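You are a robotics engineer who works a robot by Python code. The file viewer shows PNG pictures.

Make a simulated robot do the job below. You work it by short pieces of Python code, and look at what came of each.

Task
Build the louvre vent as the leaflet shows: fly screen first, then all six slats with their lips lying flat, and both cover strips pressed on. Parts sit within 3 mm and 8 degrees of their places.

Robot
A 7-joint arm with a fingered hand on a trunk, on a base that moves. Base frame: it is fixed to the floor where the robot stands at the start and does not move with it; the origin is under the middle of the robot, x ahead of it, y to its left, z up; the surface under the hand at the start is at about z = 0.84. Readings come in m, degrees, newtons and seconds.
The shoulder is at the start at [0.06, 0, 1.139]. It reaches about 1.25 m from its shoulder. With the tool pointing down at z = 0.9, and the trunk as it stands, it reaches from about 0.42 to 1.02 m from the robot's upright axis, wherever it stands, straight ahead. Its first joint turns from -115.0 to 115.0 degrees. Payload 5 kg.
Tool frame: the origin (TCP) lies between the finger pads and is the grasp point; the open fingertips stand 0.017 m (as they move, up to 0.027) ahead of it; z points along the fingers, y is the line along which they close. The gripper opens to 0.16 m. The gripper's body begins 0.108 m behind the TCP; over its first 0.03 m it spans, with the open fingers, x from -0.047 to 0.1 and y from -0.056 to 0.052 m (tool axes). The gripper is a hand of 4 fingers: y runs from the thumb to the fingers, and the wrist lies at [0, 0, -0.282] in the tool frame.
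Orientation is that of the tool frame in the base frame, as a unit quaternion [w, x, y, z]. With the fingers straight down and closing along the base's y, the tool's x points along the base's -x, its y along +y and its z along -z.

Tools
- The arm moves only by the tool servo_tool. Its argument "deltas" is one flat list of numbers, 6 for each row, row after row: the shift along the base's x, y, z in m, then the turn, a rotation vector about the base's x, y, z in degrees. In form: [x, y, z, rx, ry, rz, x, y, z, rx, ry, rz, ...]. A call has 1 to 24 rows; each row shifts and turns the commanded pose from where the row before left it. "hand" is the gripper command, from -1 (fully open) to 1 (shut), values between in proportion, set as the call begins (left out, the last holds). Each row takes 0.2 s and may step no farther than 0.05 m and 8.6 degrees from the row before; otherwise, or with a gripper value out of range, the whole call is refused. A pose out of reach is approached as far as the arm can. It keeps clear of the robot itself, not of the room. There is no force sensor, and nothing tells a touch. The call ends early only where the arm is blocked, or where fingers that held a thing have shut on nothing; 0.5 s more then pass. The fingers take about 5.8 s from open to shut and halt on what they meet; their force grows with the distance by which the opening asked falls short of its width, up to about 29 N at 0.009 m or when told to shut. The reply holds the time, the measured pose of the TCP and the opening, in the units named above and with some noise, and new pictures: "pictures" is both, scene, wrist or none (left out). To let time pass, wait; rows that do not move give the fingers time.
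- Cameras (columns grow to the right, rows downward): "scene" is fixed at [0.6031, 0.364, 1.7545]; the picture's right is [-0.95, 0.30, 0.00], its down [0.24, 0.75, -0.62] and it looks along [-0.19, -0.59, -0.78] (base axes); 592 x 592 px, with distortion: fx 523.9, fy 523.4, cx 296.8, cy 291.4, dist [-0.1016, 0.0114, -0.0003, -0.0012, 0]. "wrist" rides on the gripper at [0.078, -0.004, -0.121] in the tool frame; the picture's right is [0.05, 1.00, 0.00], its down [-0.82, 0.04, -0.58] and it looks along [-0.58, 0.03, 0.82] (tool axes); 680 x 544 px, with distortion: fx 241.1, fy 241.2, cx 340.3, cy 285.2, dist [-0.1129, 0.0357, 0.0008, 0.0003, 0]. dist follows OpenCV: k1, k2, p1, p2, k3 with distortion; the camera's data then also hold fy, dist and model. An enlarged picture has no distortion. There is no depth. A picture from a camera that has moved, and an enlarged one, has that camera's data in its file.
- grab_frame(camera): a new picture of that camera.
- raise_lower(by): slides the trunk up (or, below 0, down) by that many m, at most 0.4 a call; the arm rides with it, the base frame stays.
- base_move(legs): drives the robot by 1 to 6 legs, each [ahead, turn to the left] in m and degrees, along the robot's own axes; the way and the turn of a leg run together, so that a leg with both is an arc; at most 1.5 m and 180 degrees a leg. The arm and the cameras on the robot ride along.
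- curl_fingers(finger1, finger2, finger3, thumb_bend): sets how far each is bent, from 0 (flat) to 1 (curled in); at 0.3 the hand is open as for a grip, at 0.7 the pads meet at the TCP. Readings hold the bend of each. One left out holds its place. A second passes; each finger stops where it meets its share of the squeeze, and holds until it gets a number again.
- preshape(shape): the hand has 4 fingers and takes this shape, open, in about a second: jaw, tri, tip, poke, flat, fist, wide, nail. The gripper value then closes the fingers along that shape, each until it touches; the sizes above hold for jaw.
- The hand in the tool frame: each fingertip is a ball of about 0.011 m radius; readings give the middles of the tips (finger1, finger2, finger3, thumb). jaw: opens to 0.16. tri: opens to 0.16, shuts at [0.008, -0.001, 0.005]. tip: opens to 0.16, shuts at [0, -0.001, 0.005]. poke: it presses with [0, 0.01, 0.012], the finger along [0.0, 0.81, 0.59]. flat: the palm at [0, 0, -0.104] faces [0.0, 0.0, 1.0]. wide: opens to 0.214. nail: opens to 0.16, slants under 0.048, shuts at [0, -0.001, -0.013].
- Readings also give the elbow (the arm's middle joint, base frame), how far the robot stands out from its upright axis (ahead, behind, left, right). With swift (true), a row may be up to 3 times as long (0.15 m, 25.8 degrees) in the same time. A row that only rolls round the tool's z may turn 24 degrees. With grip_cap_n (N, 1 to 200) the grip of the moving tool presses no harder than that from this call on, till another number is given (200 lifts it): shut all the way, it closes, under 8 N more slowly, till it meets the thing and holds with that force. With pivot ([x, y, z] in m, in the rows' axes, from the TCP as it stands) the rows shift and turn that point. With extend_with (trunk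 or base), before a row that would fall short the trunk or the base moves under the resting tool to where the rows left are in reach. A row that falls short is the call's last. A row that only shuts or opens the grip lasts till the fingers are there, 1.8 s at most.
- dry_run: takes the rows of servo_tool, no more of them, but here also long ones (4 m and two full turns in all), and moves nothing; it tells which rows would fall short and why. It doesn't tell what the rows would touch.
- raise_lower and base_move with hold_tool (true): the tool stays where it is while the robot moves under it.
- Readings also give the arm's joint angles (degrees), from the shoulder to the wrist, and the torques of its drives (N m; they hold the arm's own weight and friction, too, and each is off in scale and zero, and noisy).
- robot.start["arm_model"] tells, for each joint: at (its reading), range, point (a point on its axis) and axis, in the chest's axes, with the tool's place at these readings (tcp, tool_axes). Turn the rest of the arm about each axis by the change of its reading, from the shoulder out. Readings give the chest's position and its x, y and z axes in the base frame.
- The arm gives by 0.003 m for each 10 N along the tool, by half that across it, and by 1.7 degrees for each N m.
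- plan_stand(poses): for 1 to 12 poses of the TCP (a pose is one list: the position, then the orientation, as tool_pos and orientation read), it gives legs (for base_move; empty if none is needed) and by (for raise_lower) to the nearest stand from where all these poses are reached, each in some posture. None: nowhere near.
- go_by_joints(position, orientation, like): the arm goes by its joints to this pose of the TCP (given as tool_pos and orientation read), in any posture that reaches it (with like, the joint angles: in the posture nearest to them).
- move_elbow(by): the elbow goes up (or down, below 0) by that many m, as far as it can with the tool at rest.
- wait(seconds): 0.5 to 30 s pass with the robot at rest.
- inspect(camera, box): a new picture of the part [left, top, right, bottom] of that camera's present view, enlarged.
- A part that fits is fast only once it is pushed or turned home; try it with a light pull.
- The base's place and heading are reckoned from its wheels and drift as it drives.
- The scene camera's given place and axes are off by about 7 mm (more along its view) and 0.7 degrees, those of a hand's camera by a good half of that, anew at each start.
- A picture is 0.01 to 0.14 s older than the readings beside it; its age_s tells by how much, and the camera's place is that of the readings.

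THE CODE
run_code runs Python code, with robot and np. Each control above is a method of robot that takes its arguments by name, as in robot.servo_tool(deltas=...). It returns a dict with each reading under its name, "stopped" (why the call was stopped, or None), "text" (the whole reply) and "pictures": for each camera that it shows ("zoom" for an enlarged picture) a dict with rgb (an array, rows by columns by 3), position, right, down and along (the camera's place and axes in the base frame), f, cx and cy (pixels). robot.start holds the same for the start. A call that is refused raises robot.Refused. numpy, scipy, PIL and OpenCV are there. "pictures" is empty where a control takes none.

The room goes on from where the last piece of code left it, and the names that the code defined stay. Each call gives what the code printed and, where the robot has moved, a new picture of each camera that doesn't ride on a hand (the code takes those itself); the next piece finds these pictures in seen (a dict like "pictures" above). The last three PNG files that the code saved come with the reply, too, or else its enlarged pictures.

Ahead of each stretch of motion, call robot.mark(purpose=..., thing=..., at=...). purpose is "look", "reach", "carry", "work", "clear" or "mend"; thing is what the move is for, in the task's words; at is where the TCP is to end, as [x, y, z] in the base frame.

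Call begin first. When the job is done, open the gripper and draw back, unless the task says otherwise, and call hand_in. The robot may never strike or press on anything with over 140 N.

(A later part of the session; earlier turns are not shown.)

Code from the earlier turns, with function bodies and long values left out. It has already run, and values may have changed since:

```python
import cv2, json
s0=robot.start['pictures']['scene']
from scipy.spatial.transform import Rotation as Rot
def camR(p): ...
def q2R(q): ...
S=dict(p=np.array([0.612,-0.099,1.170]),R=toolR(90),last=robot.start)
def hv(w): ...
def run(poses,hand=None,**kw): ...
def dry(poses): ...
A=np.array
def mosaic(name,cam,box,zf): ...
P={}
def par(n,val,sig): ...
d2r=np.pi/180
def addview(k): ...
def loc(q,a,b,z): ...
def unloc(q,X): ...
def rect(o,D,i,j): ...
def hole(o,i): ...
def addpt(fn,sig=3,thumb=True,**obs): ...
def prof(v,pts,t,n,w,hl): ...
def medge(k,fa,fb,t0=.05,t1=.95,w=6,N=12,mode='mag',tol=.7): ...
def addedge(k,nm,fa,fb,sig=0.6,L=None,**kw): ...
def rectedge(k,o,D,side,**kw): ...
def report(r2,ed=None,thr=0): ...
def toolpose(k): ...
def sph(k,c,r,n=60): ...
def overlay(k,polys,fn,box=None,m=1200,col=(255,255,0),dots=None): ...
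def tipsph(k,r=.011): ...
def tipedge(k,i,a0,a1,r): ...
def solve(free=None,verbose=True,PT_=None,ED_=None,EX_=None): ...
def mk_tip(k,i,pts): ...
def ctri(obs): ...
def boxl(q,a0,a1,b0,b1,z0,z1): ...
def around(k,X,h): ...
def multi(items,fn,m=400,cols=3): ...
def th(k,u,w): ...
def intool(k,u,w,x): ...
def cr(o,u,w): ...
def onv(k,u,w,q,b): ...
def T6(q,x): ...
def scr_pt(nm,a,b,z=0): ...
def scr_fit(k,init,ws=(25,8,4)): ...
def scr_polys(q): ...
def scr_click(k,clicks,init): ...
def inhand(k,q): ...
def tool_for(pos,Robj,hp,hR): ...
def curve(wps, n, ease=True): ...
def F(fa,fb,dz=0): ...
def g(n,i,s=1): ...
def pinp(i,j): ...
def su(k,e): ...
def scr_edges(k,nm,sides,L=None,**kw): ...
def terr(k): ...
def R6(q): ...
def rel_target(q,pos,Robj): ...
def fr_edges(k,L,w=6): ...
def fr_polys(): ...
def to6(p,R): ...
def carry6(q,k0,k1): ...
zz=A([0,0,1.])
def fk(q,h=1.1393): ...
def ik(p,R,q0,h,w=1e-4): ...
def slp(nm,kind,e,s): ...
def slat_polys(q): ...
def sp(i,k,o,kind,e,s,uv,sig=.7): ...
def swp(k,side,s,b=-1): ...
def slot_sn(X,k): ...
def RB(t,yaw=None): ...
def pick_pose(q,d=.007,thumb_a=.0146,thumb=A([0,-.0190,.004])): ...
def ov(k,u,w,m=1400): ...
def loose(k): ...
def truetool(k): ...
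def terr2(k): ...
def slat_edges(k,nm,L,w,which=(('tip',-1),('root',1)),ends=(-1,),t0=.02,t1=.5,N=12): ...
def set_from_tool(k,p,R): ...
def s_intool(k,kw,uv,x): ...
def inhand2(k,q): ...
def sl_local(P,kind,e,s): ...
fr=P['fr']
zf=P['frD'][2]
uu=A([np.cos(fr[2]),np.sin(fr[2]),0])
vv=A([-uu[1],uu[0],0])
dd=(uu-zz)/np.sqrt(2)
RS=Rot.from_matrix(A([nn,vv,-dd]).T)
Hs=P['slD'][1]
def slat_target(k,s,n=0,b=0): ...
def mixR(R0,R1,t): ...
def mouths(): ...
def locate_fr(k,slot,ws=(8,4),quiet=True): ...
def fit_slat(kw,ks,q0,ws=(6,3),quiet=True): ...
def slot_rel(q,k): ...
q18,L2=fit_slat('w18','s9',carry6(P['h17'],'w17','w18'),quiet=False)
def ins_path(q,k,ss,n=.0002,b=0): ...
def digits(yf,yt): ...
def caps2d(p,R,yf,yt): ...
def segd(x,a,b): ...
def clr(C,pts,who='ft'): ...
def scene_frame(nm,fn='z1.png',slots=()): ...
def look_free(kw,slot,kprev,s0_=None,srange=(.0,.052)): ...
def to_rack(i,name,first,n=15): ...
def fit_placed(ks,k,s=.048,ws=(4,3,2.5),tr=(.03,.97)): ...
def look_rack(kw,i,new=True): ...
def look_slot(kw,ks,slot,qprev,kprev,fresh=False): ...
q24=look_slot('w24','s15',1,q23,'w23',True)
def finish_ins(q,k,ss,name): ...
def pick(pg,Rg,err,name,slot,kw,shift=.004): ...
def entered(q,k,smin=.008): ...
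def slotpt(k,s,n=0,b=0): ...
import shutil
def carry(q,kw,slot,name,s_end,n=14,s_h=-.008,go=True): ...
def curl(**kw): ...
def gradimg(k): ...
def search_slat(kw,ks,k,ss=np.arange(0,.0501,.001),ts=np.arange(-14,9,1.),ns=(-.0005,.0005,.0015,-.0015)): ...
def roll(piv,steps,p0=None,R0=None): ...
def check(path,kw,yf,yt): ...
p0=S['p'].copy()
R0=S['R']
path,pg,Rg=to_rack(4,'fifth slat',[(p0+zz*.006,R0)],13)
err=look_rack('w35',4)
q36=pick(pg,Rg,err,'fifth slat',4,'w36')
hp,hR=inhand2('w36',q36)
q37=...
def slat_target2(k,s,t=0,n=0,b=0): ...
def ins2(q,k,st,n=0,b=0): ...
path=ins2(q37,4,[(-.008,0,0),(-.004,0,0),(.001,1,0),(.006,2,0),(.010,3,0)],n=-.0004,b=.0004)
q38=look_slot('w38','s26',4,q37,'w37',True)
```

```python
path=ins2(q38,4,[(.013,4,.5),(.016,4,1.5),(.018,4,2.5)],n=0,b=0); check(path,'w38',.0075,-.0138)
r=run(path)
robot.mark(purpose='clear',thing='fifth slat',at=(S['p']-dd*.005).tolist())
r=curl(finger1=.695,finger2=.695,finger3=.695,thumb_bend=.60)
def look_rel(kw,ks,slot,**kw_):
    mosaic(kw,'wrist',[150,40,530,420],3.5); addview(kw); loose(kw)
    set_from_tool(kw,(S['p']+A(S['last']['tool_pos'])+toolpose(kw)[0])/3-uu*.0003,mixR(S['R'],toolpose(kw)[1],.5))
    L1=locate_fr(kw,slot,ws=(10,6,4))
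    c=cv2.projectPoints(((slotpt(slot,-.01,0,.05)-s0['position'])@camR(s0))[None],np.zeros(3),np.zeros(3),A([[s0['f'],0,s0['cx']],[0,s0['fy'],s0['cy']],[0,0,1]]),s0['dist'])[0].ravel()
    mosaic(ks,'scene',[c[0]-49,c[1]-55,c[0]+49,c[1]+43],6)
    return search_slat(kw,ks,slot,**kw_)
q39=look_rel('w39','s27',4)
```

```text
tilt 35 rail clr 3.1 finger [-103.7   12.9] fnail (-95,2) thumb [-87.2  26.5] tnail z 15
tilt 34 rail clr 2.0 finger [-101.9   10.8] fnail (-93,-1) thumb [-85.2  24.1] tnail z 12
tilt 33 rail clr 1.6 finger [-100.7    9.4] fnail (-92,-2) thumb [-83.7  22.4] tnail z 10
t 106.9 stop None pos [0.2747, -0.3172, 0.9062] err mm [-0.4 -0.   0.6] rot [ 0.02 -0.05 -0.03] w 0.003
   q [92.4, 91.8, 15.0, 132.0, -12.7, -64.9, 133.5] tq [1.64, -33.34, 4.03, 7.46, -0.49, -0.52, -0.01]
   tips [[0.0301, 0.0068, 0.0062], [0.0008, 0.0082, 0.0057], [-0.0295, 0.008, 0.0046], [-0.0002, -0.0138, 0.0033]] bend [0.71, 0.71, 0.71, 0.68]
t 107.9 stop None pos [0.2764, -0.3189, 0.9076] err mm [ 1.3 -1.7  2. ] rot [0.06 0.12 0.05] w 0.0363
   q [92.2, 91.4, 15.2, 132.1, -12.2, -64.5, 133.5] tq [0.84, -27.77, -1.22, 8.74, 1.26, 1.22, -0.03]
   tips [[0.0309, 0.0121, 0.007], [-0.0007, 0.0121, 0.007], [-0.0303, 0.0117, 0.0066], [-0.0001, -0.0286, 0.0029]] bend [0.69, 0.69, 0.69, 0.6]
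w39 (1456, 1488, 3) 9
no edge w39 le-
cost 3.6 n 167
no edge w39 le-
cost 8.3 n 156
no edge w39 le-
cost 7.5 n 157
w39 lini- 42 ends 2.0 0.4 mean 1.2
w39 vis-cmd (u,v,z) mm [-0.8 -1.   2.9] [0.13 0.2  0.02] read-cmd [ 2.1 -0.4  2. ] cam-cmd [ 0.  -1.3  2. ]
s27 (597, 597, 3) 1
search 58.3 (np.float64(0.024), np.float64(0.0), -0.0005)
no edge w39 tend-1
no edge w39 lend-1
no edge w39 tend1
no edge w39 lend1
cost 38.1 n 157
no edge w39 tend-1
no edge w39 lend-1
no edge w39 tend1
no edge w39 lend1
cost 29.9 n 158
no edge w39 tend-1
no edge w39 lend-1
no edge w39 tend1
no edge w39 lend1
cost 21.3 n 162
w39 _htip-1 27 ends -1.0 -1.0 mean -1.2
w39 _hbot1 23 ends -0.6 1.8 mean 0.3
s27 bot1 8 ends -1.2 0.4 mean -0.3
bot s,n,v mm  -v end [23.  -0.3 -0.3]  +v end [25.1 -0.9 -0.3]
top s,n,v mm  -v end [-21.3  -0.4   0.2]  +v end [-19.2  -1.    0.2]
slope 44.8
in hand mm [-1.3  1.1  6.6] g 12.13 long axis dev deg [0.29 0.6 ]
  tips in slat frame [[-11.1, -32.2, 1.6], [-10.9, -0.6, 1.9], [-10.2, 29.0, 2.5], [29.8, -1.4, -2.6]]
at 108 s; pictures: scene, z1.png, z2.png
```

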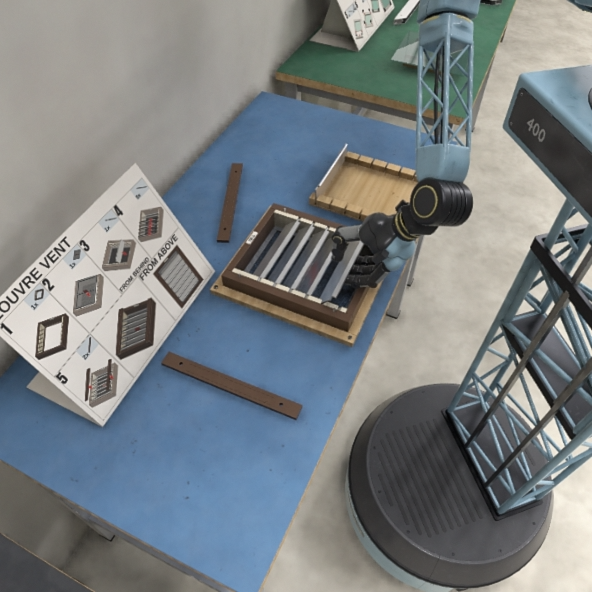

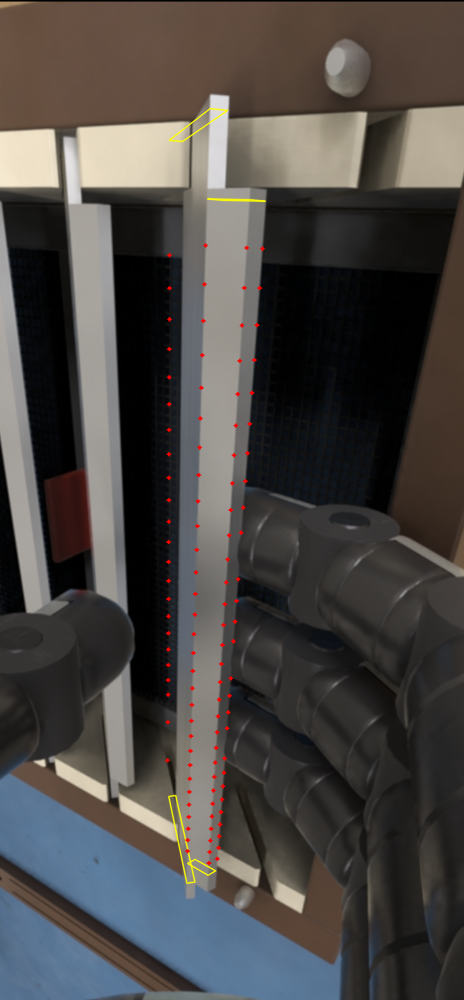

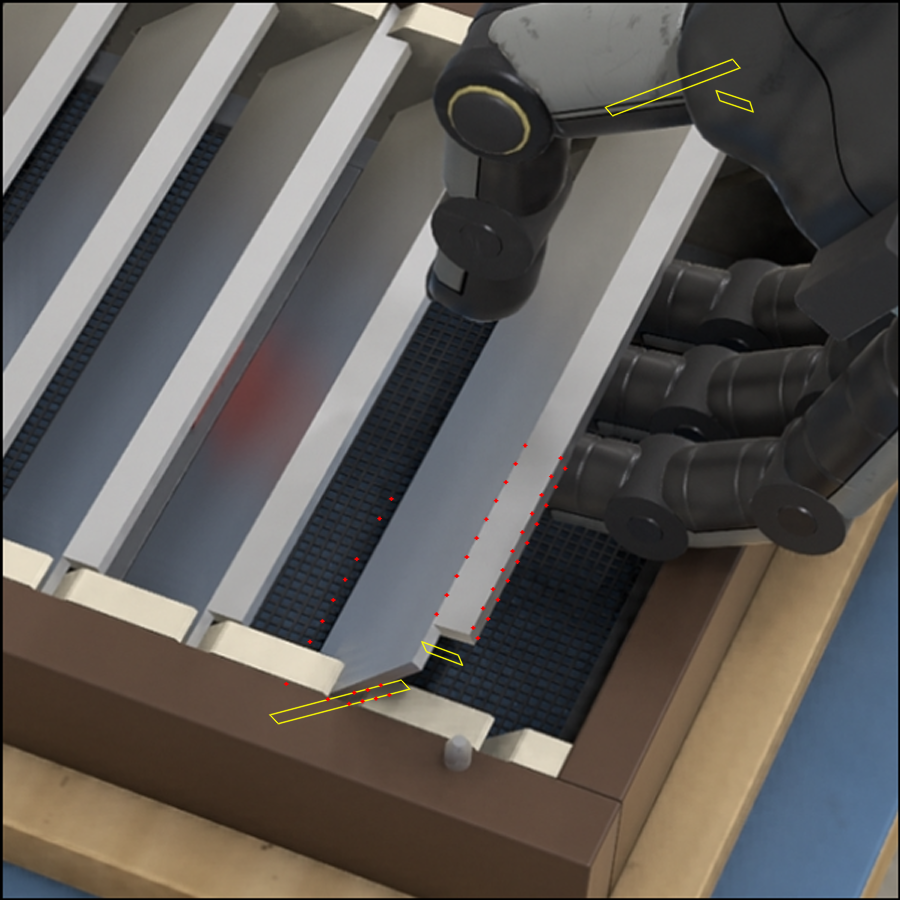

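```python
q39=search_slat('w39','s27',4,ss=np.arange(.014,.021,.0005),ts=np.arange(2,10,.5))
e=truetool('w39')[0]-S['p']; piv=T6(q39,sl_local(P,'tip',0,-1))-e; print(unloc(fr,piv+e)-[0,0,zf])
path=roll(piv,[(5,0,0),(12,0,0),(19,-.0005,0),(25,-.001,.0005)])
check([(S['p'],S['R'])]+path,'w39',.012,-.029)
```

```text
search 53.6 (np.float64(0.0165), np.float64(4.5), 0.0015)
no edge w39 _htip1
no edge w39 tend-1
no edge w39 tend1
cost 161.3 n 132
no edge w39 _htip1
no edge w39 tend-1
no edge w39 lend-1
no edge w39 tend1
no edge w39 lend1
cost 70.1 n 130
no edge w39 _htip1
no edge w39 tend-1
no edge w39 tend1
no edge w39 lend1
cost 55.1 n 135
w39 _htip-1 30 ends -2.6 -1.7 mean -2.1
w39 _hroot1 24 ends 2.2 2.5 mean 2.5
w39 _hbot1 22 ends -2.0 1.3 mean -0.5
bot s,n,v mm  -v end [13.7  1.4  0.8]  +v end [16.7  0.4  0.8]
top s,n,v mm  -v end [-30.4   5.1   1.4]  +v end [-27.4   4.    1.4]
slope 49.7
in hand mm [-2.6 -2.3 -3. ] g 7.22 long axis dev deg [0.36 0.85]
  tips in slat frame [[-15.8, -33.3, -8.6], [-15.6, -1.7, -8.1], [-14.9, 27.9, -7.4], [25.3, -2.6, -9.2]]
[-0.1066  0.0015  0.0224]
tilt 33 rail clr 0.0 finger [-104.4    8.3] fnail (-96,-3) thumb [-71.2  32.5] tnail z 20
tilt 28 rail clr 2.0 finger [-105.6    8.2] fnail (-98,-4) thumb [-70.5  29.3] tnail z 16
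tilt 21 rail clr 5.1 finger [-107.4    8.2] fnail (-101,-5) thumb [-69.9  24.9] tnail z 10
tilt 14 rail clr 6.8 finger [-109.6    8.4] fnail (-105,-5) thumb [-70.4  20.4] tnail z 5
tilt 8 rail clr 8.2 finger [-111.6    9.2] fnail (-109,-5) thumb [-71.3  17.1] tnail z 1
at 108 s; pictures: z1.png, z2.png
```

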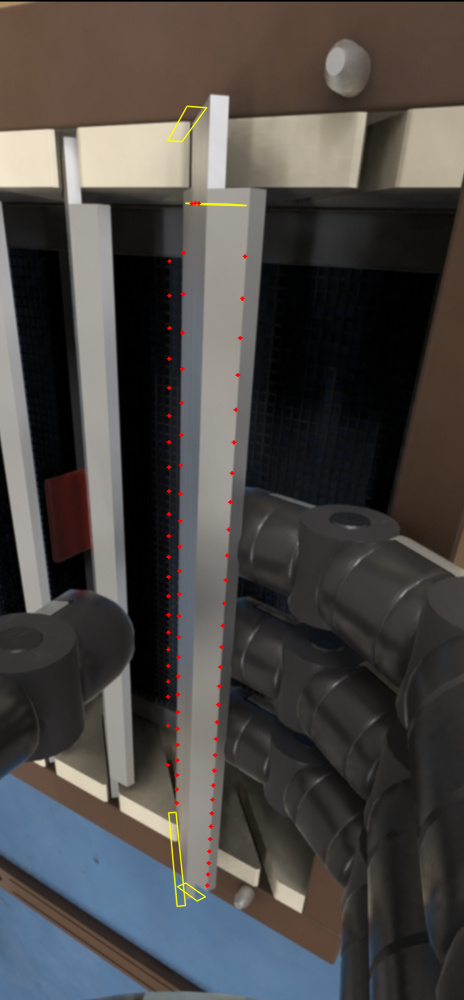

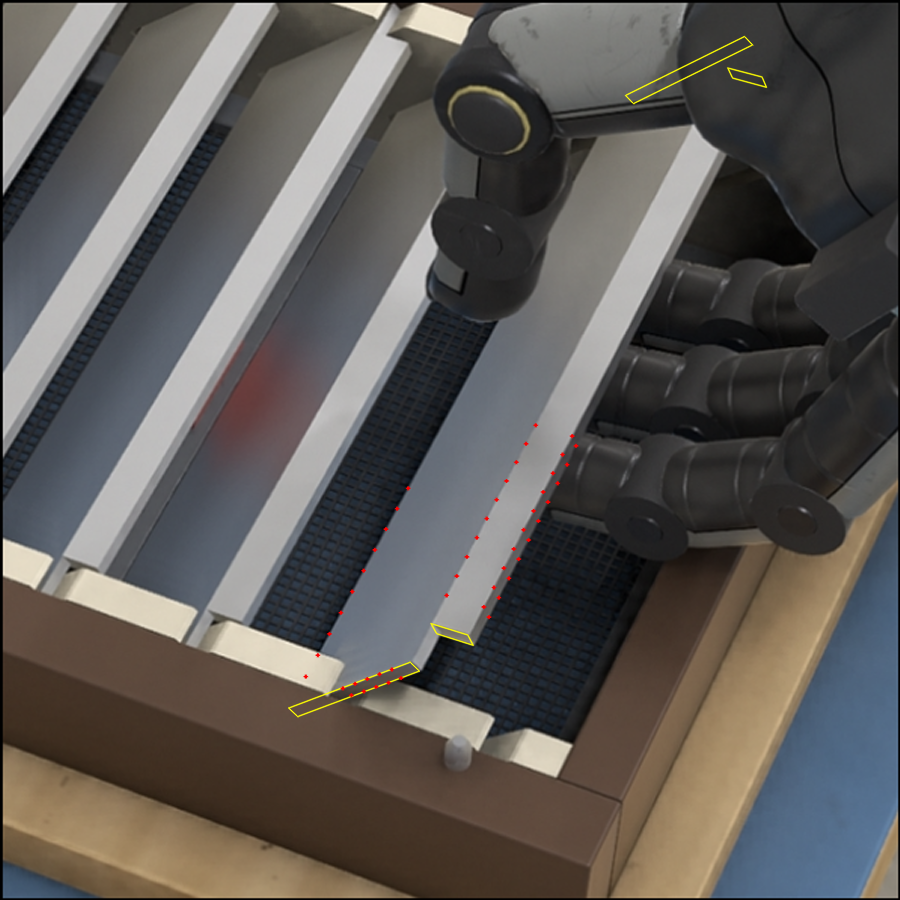

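```python
def frame_shift(ks,apply=False):
    old=P['fr'].copy(); res={}
    for k in ('s0',ks):
        P['fr']=old.copy()
        for w in (5,3):
            L=[]; I0,I1=g('frI',0,-1),g('frI',0)
            addedge(k,'a',F(I0,g('frI',2)),F(I1,g('frI',2)),w=w,N=30,L=L); addedge(k,'b',F(I0,g('frI',2,-1)),F(I1,g('frI',2,-1)),w=w,N=30,L=L)
            for sg in (1,-1):
                addedge(k,'c%d'%sg,F(I1,g('frI',1,sg)),F(I1,g('frI',2,sg)),w=w,N=4,L=L,t0=.15,t1=.85)
            addedge(k,'d',F(I0,g('frI',1)),F(I0,g('frI',2)),w=w,N=4,L=L,t0=.15,t1=.85)
            r1,r2=solve(['fr'],False,[],L,[])
        res[k]=P['fr'].copy()
    d=res[ks]-res['s0']; print('frame shift u,v mm',round(d[:2]@uu[:2]*1e3,2),round(d[:2]@vv[:2]*1e3,2),'yaw',round(d[2]/d2r,3)); P['fr']=FR0+d if apply else old
FR0=P['fr'].copy()
scene_frame('s28','z3.png'); frame_shift('s28',True)
set_from_tool('w39',S['p']+uu*.0017-vv*.001+zz*.002,S['R']); L1=locate_fr('w39',4,ws=(8,6,4),quiet=False)
q39=search_slat('w39','s27',4,ss=np.arange(.012,.026,.0005),ts=np.arange(-3,10,.5))
e=truetool('w39')[0]-S['p']; piv=T6(q39,sl_local(P,'tip',0,-1))-e; print(unloc(fr,piv+e)-[0,0,zf])
```

```text
s28 (758, 1089, 3) 4
cost 0.9 n 73
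cost 1.0 n 75
cost 1.8 n 61
cost 1.8 n 63
frame shift u,v mm -0.39 -0.03 yaw 0.02
cost 5.5 n 166
cost 7.4 n 167
cost 7.3 n 163
w39 lin- 46 ends -0.1 0.0 mean -0.2
w39 lini- 44 ends 1.8 0.1 mean 1.1
w39 lin+ 25 ends -0.6 -0.5 mean -0.8
w39 frfrD+v 34 ends 0.8 0.5 mean 0.7
w39 m5 4 ends 0.2 0.3 mean 0.3
w39 le- 4 ends -0.1 -0.1 mean -0.1
w39 vis-cmd (u,v,z) mm [ 1.3 -1.   3. ] [0.06 0.19 0.03] read-cmd [ 2.1 -0.4  2. ] cam-cmd [ 0.  -1.3  2. ]
search 73.6 (np.float64(0.019000000000000006), np.float64(4.5), 0.0005)
cost 12.1 n 179
cost 9.3 n 181
cost 9.1 n 182
bot s,n,v mm  -v end [20.9 -1.1 -0.7]  +v end [19.4 -0.8 -0.7]
top s,n,v mm  -v end [-23.2   2.2  -1. ]  +v end [-24.8   2.5  -1. ]
slope 49.2
in hand mm [-0.1  1.1  1. ] g 7.73 long axis dev deg [ 0.22 -0.47]
  tips in slat frame [[-11.8, -31.0, -4.2], [-11.8, 0.6, -4.5], [-11.2, 30.2, -4.4], [29.1, -0.1, -5.9]]
[-0.1051 -0.0011  0.0173]
at 108 s; pictures: z3.png, z1.png, z2.png
```

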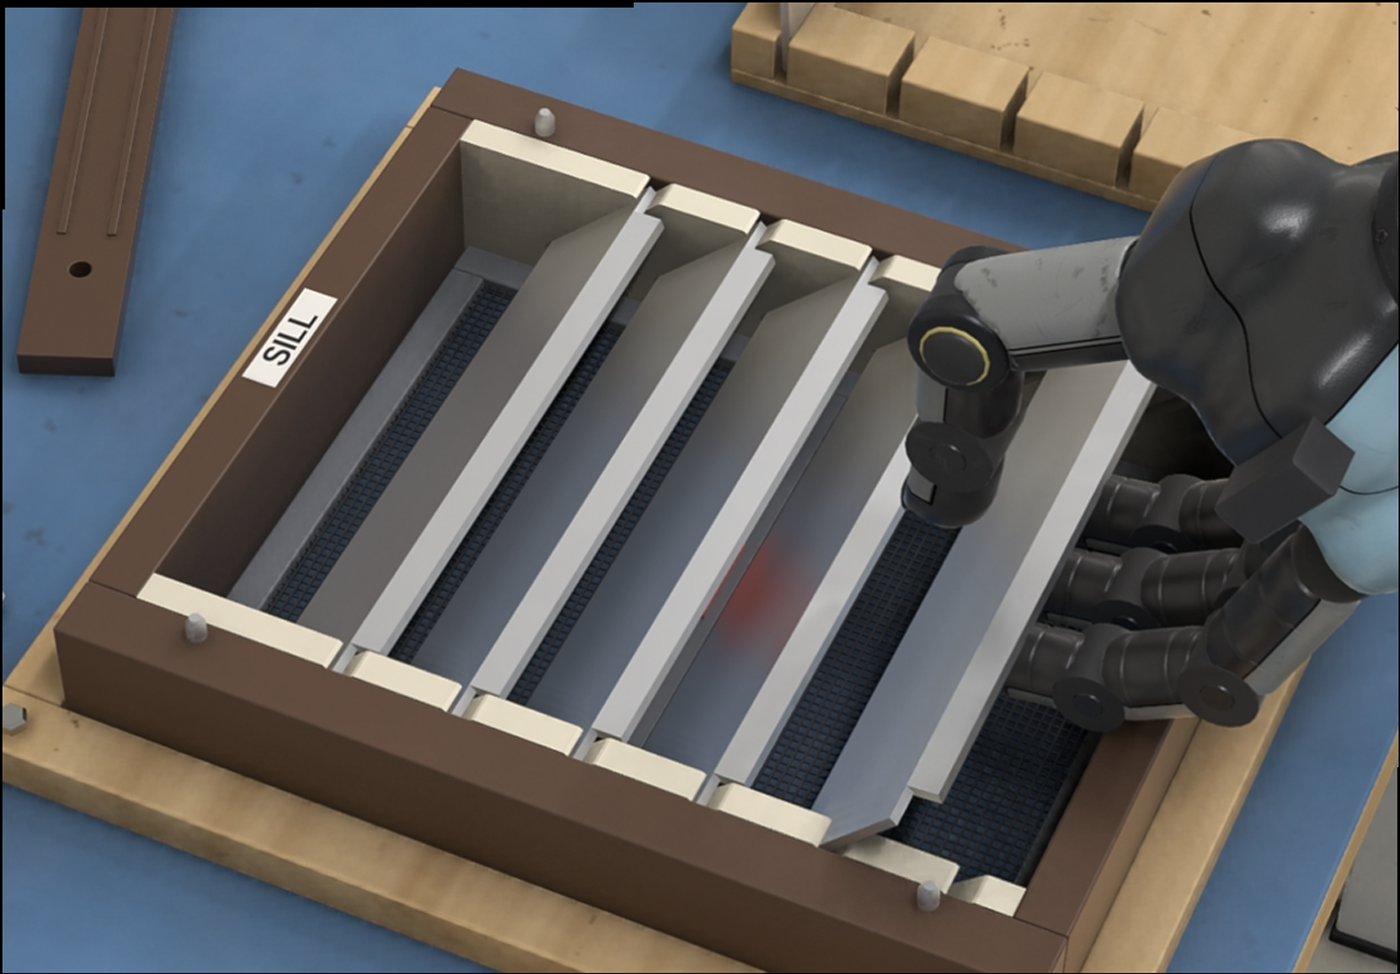

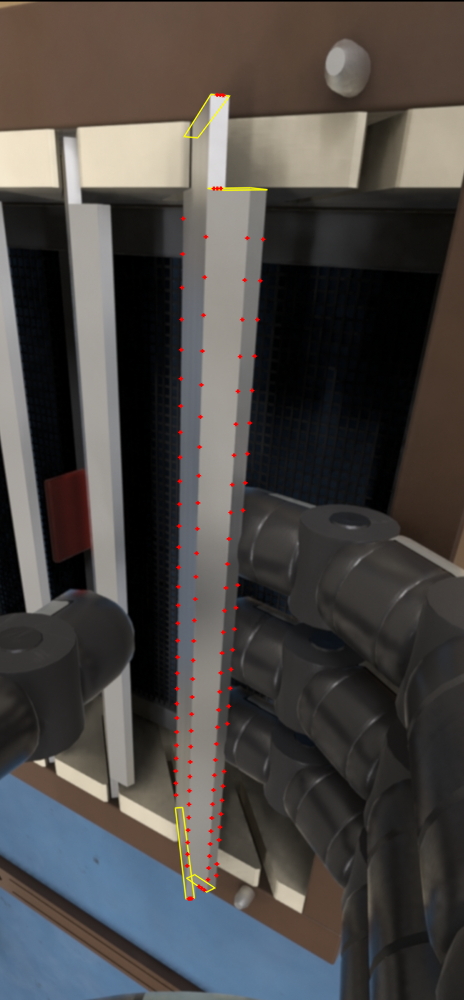

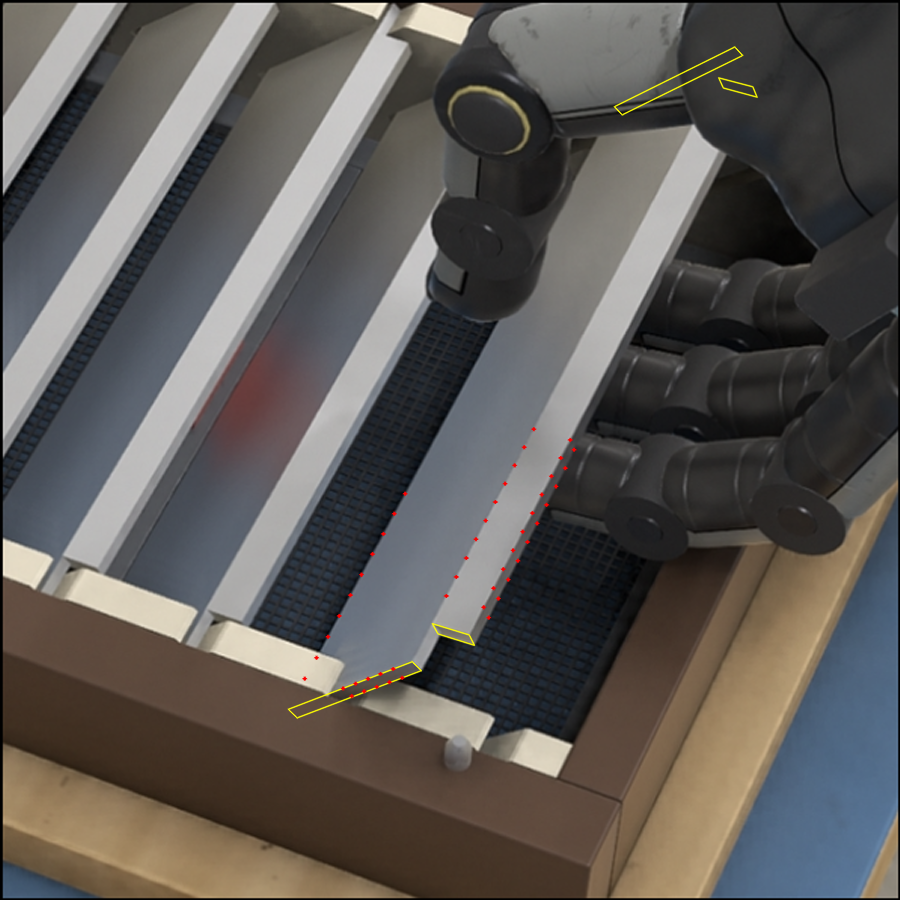

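```python
r=run(roll(piv,[(5,0,0),(12,0,0),(19,-.0005,.0005)]))
scene_frame('s29','z1.png'); fit_placed('s29',4,tr=(.55,.95))
```

```text
t 108.9 stop None pos [0.2744, -0.3168, 0.9035] err mm [-0.6  0.3  0.6] rot [-0.04 -0.08 -0.05] w 0.0368
   q [82.2, 82.5, 17.0, 129.7, 11.3, -43.8, 131.0] tq [-0.6, -36.47, 4.69, 4.17, -0.19, -0.32, 0.03]
   tips [[0.03, 0.011, 0.0076], [0.0003, 0.0118, 0.0069], [-0.0297, 0.011, 0.0065], [0.0005, -0.0311, 0.004]] bend [0.7, 0.69, 0.7, 0.6]
s29 (758, 1089, 3) 4
cost 102.5 n 60
cost 1.2 n 64
cost 1.2 n 64
slat 4 s ends [47.1 46.8] n -0.5 res [0.1, 0.2, 0.2]
at 109 s; pictures: scene, z1.png
```

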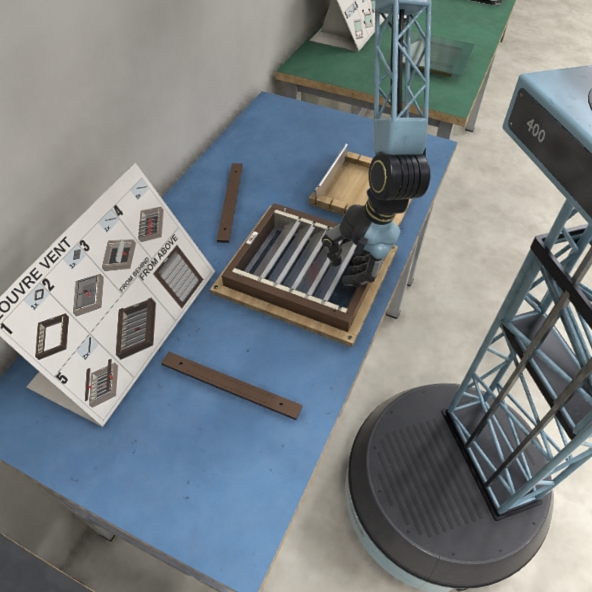

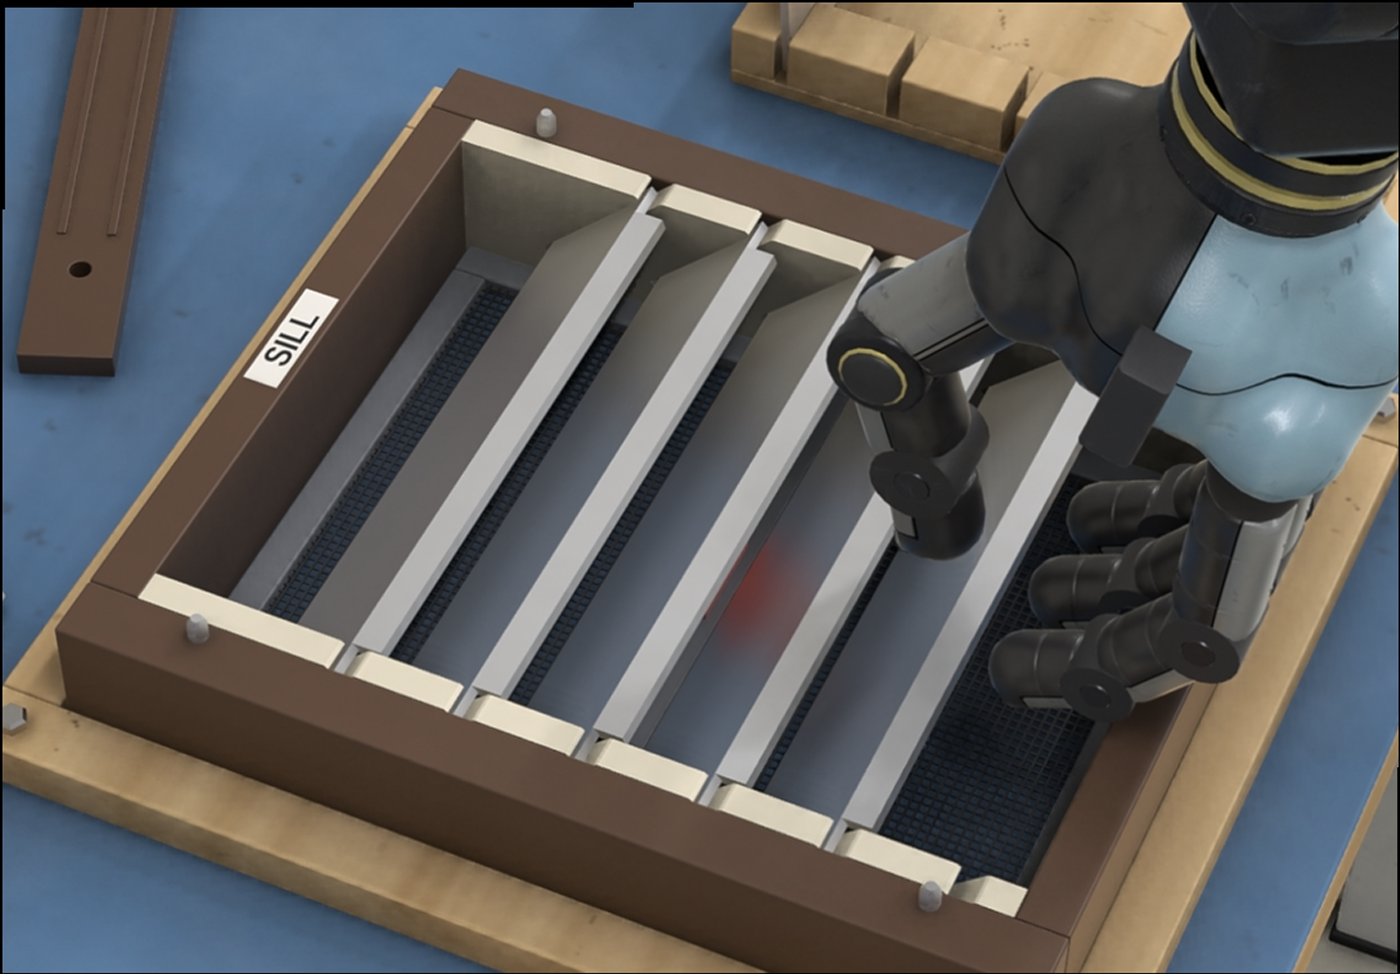

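```python
frame_shift('s29',True); fr=P['fr']
q5=P['r5']+np.r_[uu*.0037,0,0,4.5*d2r]
pg,Rg=pick_pose(q5,d=.0055,thumb_a=.0175)
p0=S['p'].copy(); R0=S['R']; ph=pg+zz*.026
path=curve([(p0+zz*.012+(ph-p0)*[.01,.01,0],R0),(np.r_[(p0*.88+ph*.12)[:2],.935],mixR(R0,Rg,.12)),(np.r_[(p0*.2+ph*.8)[:2],.945],mixR(R0,Rg,.85)),(ph,Rg)],13)
robot.mark(purpose='reach',thing='sixth slat',at=pg.tolist())
r=run(path,hand=hv(.016))
mosaic('w40','wrist',[100,40,480,420],3.5); addview('w40'); loose('w40')
set_from_tool('w40',(S['p']+A(r['tool_pos']))/2+zz*.0003+uu*.001-vv*.0007,q2R(r['orientation']))
overlay('w40',slat_polys(q5)+fr_polys(),'z1.png',m=1200)
scene_frame('s30','z2.png'); frame_shift('s30',True); fr=P['fr']
for k in range(5): fit_placed('s30',k)
```

```text
cost 0.8 n 71
cost 1.0 n 75
cost 2.2 n 62
cost 2.0 n 62
frame shift u,v mm -0.88 -0.02 yaw 0.009
max row 0.0355 2.36
t 112.1 stop None pos [0.1869, -0.6685, 0.919] err mm [-3.1 -0.1  1.5] rot [ 0.23  0.18 -0.17] w 0.0168
   q [66.6, 79.9, -15.5, 78.7, 21.1, 31.8, 131.9] tq [0.34, -49.8, -5.52, -7.73, -0.07, 0.29, 0.03]
   tips [[0.0295, 0.0184, 0.0063], [-0.0005, 0.0185, 0.0063], [-0.0299, 0.0191, 0.0066], [0.0004, -0.021, 0.0037]] bend [0.66, 0.66, 0.66, 0.65]
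w40 (1466, 1483, 3) 9
s30 (758, 1089, 3) 4
cost 0.9 n 71
cost 1.0 n 75
cost 1.8 n 69
cost 2.1 n 71
frame shift u,v mm -0.9 -0.02 yaw 0.005
cost 1.7 n 83
cost 1.6 n 83
cost 1.6 n 83
slat 0 s ends [48.  48.4] n -0.5 res [0.2, 0.1, 0.1, 0.3]
cost 1.2 n 64
cost 1.2 n 64
cost 1.2 n 64
slat 1 s ends [47.7 48.2] n -0.4 res [0.1, 0.2, 0.3]
cost 1.1 n 64
cost 1.1 n 64
cost 1.1 n 64
slat 2 s ends [47.6 48.2] n -0.5 res [0.1, 0.2, 0.3]
cost 1.1 n 64
cost 1.2 n 64
cost 1.2 n 64
slat 3 s ends [47.7 47.9] n -0.5 res [0.1, 0.2, 0.3]
cost 1.4 n 64
cost 1.4 n 64
cost 1.4 n 64
slat 4 s ends [47.6 47.8] n -0.5 res [0.1, 0.2, 0.3]
at 112 s; pictures: scene, z1.png, z2.png
```

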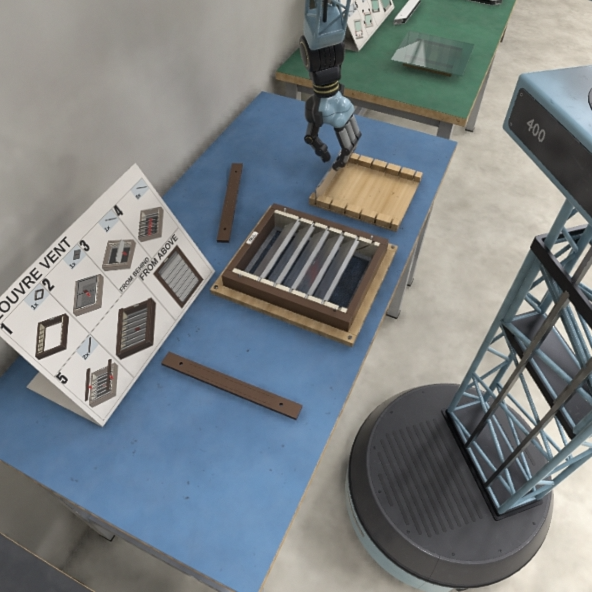

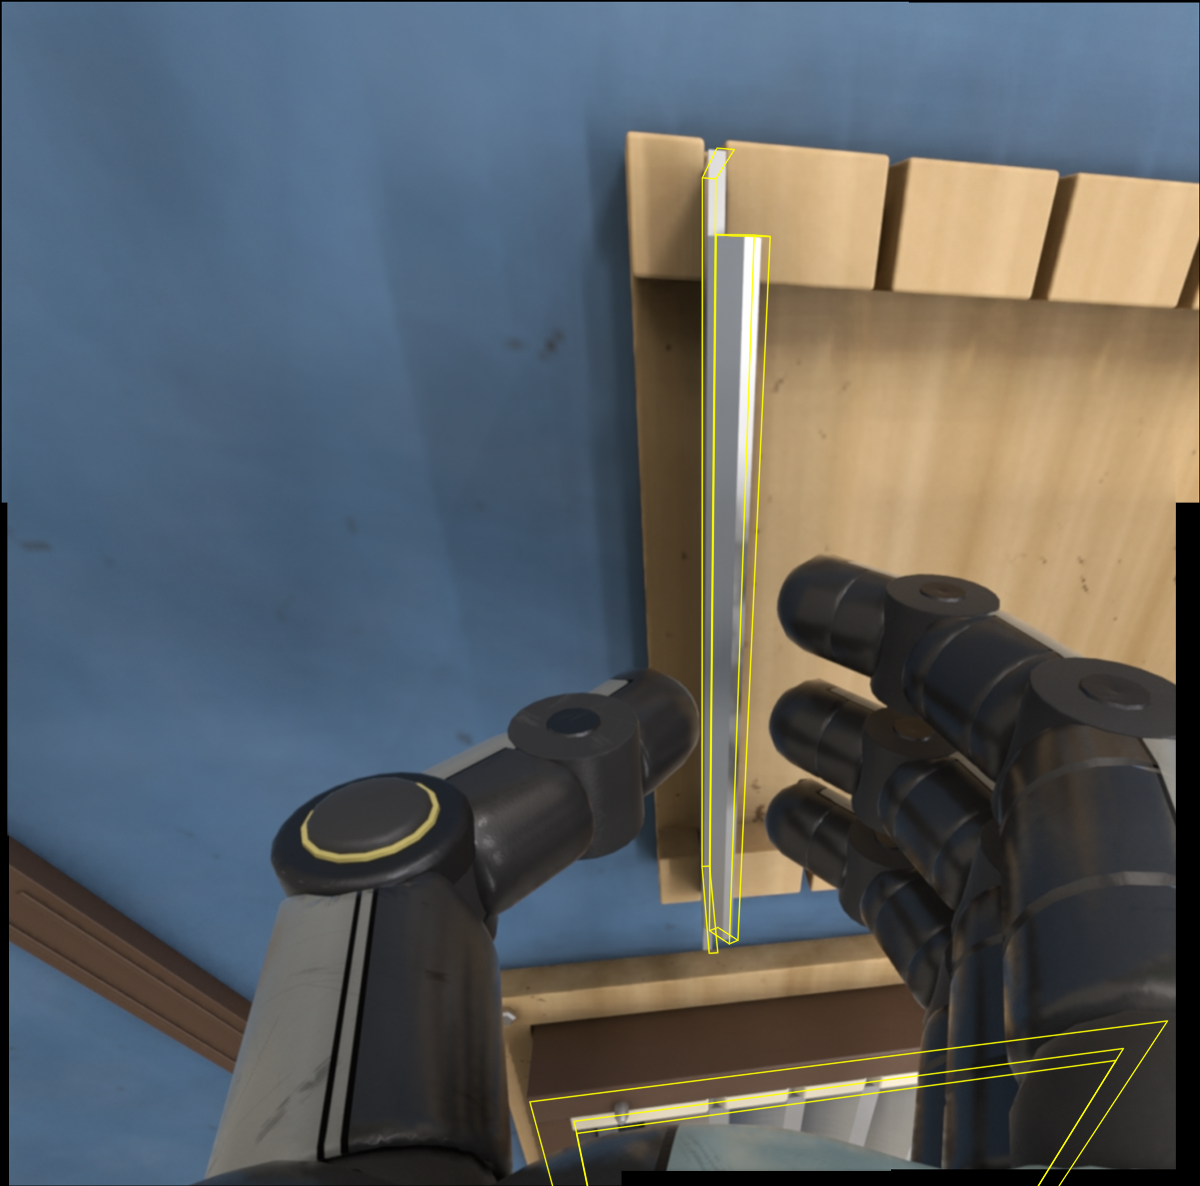

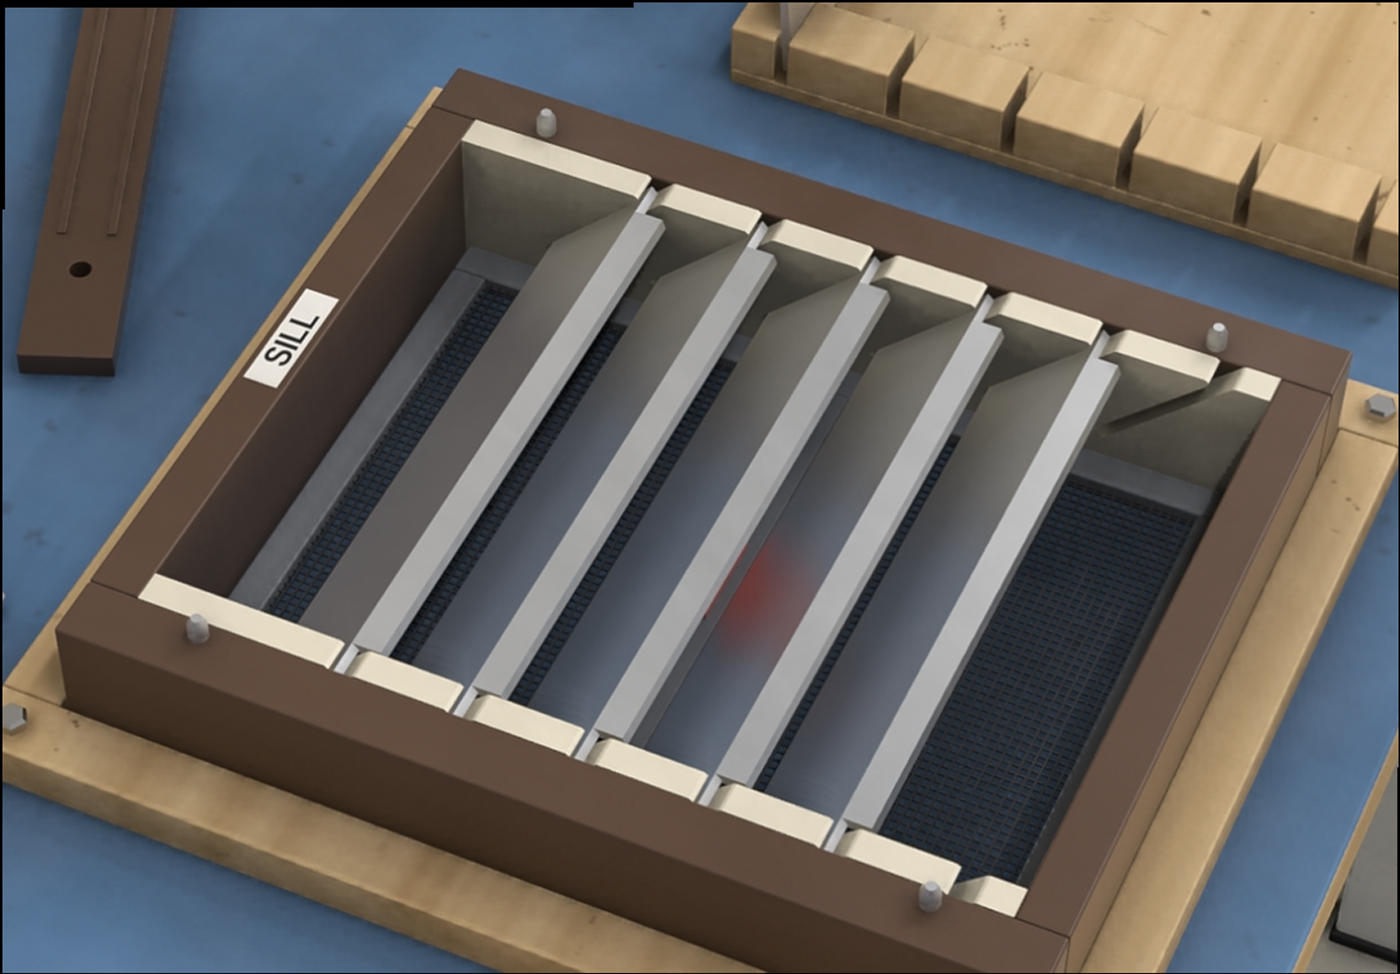

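```python
def fit_slat_rack(kw,q0):
    nm='_h'; par(nm,q0,[.003,.003,.002,.005,.003,.02])
    for w in (9,5,3):
        L=[]; slat_edges(kw,nm,L,w,which=(('tip',-1),('tip',1),('root',1)),ends=(),t1=.98,N=30)
        addedge(kw,'lend',slp(nm,'root',-1,1),slp(nm,'tip',-1,1),L=L,w=w+2,t0=.1,t1=.35,N=3)
        addedge(kw,'tend1',slp(nm,'top',1,1),slp(nm,'top',1,-1),L=L,w=w+2,t0=.25,t1=.75,N=3)
        r1,r2=solve([nm],False,[],L,[])
    report(r2,L); return P.pop(nm)
q40=fit_slat_rack('w40',q5+np.r_[uu*.0017,0,0,0]); hp,hR=inhand2('w40',q40)
d=S['R'].apply(hp-A([0,-.002,-.0008])); p1=S['p']+d; print('move uvz',A([uu,vv,zz])@d*1e3,'vs plan',A([uu,vv,zz])@(p1-pg)*1e3)
```

```text
cost 1.6 n 98
cost 1.6 n 97
cost 1.7 n 100
w40 _htip-1 30 ends -0.8 -0.3 mean -0.3
w40 _htip1 28 ends 0.5 0.1 mean 0.2
w40 _hroot1 30 ends 0.1 -0.0 mean 0.1
w40 lend 3 ends 0.1 -0.1 mean 0.0
w40 tend1 3 ends -0.0 -0.0 mean -0.0
in hand mm [-1.9 -7.3 28.7] g 6.53 long axis dev deg [-0.03  0.1 ]
  tips in slat frame [[-23.0, -31.5, 25.1], [-23.1, -1.5, 25.1], [-23.8, 27.9, 25.0], [16.4, -2.4, 23.2]]
move uvz [  0.7818   1.9314 -29.9242] vs plan [ 0.7818  1.9314 -3.9242]
at 112 s; pictures: none, as the robot has not moved
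```

```python
p1=pg+uu*.0001+vv*.0012-zz*.003
r=run([(p1+zz*h,Rg) for h in (.018,.008,.002,0)])
r=run([(p1+uu*.0005,Rg)],hand=1)
robot.mark(purpose='carry',thing='sixth slat',at=slotpt(5,-.025).tolist())
if r['width']>.007: r=run([(p1+uu*.0005,Rg)],hand=1)
p0=S['p'].copy()
if r['width']<.007:
    r=run([(p0+uu*a+zz*h,Rg) for a,h in ((.0002,.006),(.0005,.015),(.001,.028),(.001,.045),(.001,.060))])
    kw='w41'; mosaic(kw,'wrist',[245,40,435,400],3.5); addview(kw); loose(kw)
    q41,L=fit_slat(kw,None,(carry6(q24,'w24',kw)*.5+.5*carry6(q18,'w18',kw)),ws=(11,8,5,3)); inhand2(kw,q41)
    overlay(kw,slat_polys(q41)[:4],'z1.png',m=900,dots=np.concatenate([e[3] for e in L]))
```

```text
t 113.2 stop None pos [0.1894, -0.6682, 0.8895] err mm [-1.5 -0.7  1. ] rot [ 0.23  0.18 -0.17] w 0.0168
   q [66.6, 83.1, -15.5, 75.9, 21.7, 31.4, 132.1] tq [0.66, -49.51, -5.26, -8.19, -0.01, 0.12, 0.07]
   tips [[0.0295, 0.0184, 0.0063], [-0.0005, 0.0185, 0.0063], [-0.0299, 0.0191, 0.0066], [0.0004, -0.021, 0.0037]] bend [0.66, 0.66, 0.66, 0.65]
t 114.7 stop None pos [0.1895, -0.6681, 0.8892] err mm [-1.8 -0.2  0.7] rot [ 0.23  0.18 -0.17] w 0.0011
   q [66.6, 83.1, -15.4, 75.9, 21.7, 31.3, 132.1] tq [0.47, -50.06, -5.87, -8.42, -0.09, 0.22, 0.0]
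   tips [[0.0301, 0.0089, 0.0053], [0.0011, 0.0085, 0.0059], [-0.03, 0.0081, 0.0057], [0.0005, -0.013, 0.0032]] bend [0.71, 0.71, 0.71, 0.69]
t 116.2 stop None pos [0.1911, -0.6697, 0.9493] err mm [-0.9 -1.2  0.8] rot [ 0.12  0.13 -0.21] w 0.0008
   q [66.3, 76.7, -15.4, 81.1, 20.1, 32.2, 132.4] tq [-0.14, -49.53, -5.82, -8.27, -0.06, 0.41, 0.07]
   tips [[0.0301, 0.0089, 0.0053], [-0.0005, 0.0079, 0.0057], [-0.03, 0.0081, 0.0057], [0.0005, -0.013, 0.0032]] bend [0.71, 0.71, 0.71, 0.69]
w41 (1362, 776, 3) 3
cost 2.0 n 118
cost 1.8 n 124
cost 1.9 n 124
cost 2.0 n 128
in hand mm [-0.4 -0.7 -1.8] g 6.28 long axis dev deg [-0.56  0.41]
  tips in slat frame [[-10.0, -30.5, -6.2], [-9.3, 0.1, -6.5], [-9.8, 29.6, -6.2], [11.7, -0.7, -6.3]]
at 116 s; pictures: scene, z1.png
```

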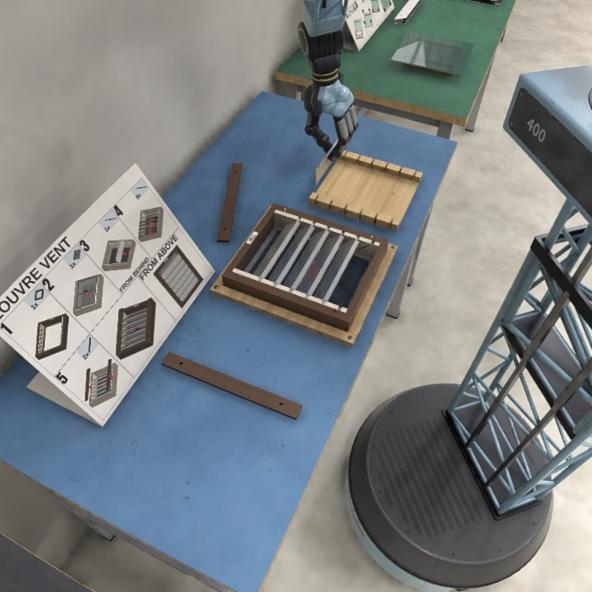

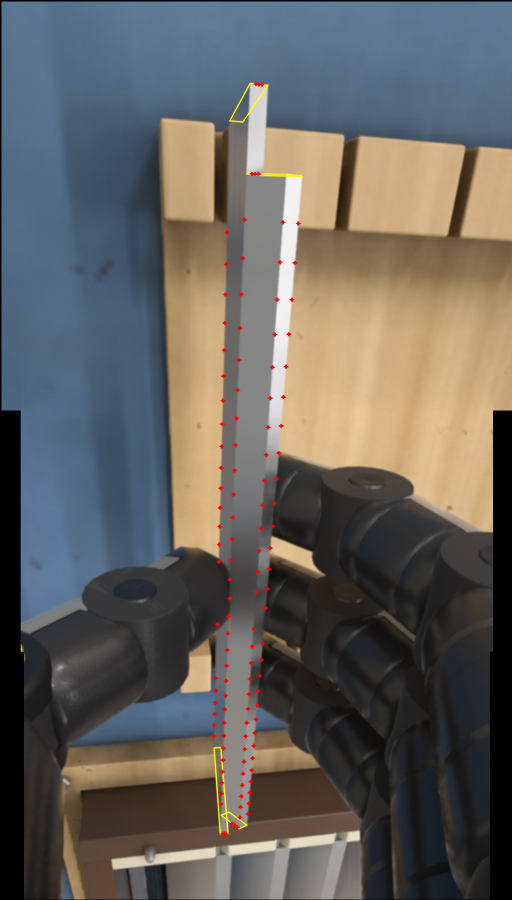

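```python
def carry(q,kw,slot,name,s_end,n=14,s_h=-.008,t=0):
    hp,hR=inhand2(kw,q); b=hR.apply([0,1,0])
    hR=Rot.from_rotvec([0,-b[2]*.7,.1*d2r])*hR*Rot.from_rotvec([0,.5*d2r,0])
    ph,Rh=tool_for(*slat_target2(slot,s_h,t,.0002),hp,hR); p0=S['p'].copy(); R0=S['R']; pa=ph-dd*.008+zz*.006
    path=curve([(np.r_[(p0*.75+pa*.25)[:2],.963],mixR(R0,Rh,.27)),(np.r_[(p0*.25+pa*.75)[:2],.957],mixR(R0,Rh,.8)),(pa,Rh),(ph,Rh)],n)
    pe=ph+dd*(s_end-s_h); d=dry(path+[(pe,Rh)]); assert 'every row' in d['text']
    low=[min(T6(to6(p+R.apply(hp),R*hR),sl_local(P,'bot',e,-1))[2] for e in (1,-1))-zf for p,R in path]; print('low edge over frame mm',np.round(A(low)*1e3))
    robot.mark(purpose='carry',thing=name,at=pe.tolist()); return run(path)
r=carry(q41,'w41',5,'sixth slat',.014,n=15,t=2)
q42=look_slot('w42','s31',5,q41,'w41',True)
```

```text
in hand mm [-0.4 -0.7 -1.8] g 6.28 long axis dev deg [-0.56  0.41]
  tips in slat frame [[-10.0, -30.5, -6.2], [-9.3, 0.1, -6.5], [-9.8, 29.6, -6.2], [11.7, -0.7, -6.3]]
max row 0.0405 3.93
every row is in reach
fingertips at the last pose, as now bent (base frame): [[0.221, -0.311, 0.901], [0.242, -0.289, 0.901], [0.261, -0.266, 0.901], [0.253, -0.298, 0.916]]
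low edge over frame mm [19. 23. 29. 32. 32. 33. 33. 33. 33. 33. 32. 29. 22. 14.  5.]
t 119.7 stop None pos [0.232, -0.2791, 0.9273] err mm [-0.8  1.3  2.1] rot [ 0.29 -0.01  0.04] w 0.0005
   q [95.4, 94.1, 8.8, 137.1, -22.4, -74.2, 133.7] tq [-0.32, -31.65, 3.74, 9.86, -0.87, -0.97, -0.04]
   tips [[0.0301, 0.0089, 0.0053], [-0.0005, 0.0079, 0.0057], [-0.03, 0.0081, 0.0057], [0.0005, -0.013, 0.0032]] bend [0.71, 0.71, 0.71, 0.69]
w42 (1456, 1488, 3) 9
cost 3.3 n 154
cost 4.7 n 151
cost 6.4 n 159
w42 lini- 41 ends 1.3 0.1 mean 0.7
w42 lin+ 30 ends -0.2 -0.7 mean -0.7
w42 frfrD+v 31 ends 0.5 0.4 mean 0.7
w42 vis-cmd (u,v,z) mm [-1.3 -0.1  2. ] [ 0.37  0.1  -0.01] read-cmd [-1.4  0.4  2.1] cam-cmd [-2.  -0.7  1.2]
s31 (598, 598, 3) 1
cost 13.0 n 167
cost 12.5 n 175
cost 12.3 n 175
bot s,n,v mm  -v end [-9.7  0.8 -0.1]  +v end [-10.    2.   -0.1]
top s,n,v mm  -v end [-54.    1.9  -0.2]  +v end [-54.3   3.1  -0.2]
slope 46.5
in hand mm [-0.3 -0.7 -1.3] g 6.42 long axis dev deg [-0.72  0.27]
  tips in slat frame [[-9.9, -30.5, -5.7], [-9.3, 0.1, -6.0], [-9.9, 29.6, -5.8], [11.7, -0.6, -5.9]]
at 120 s; pictures: scene, z1.png, z2.png
```

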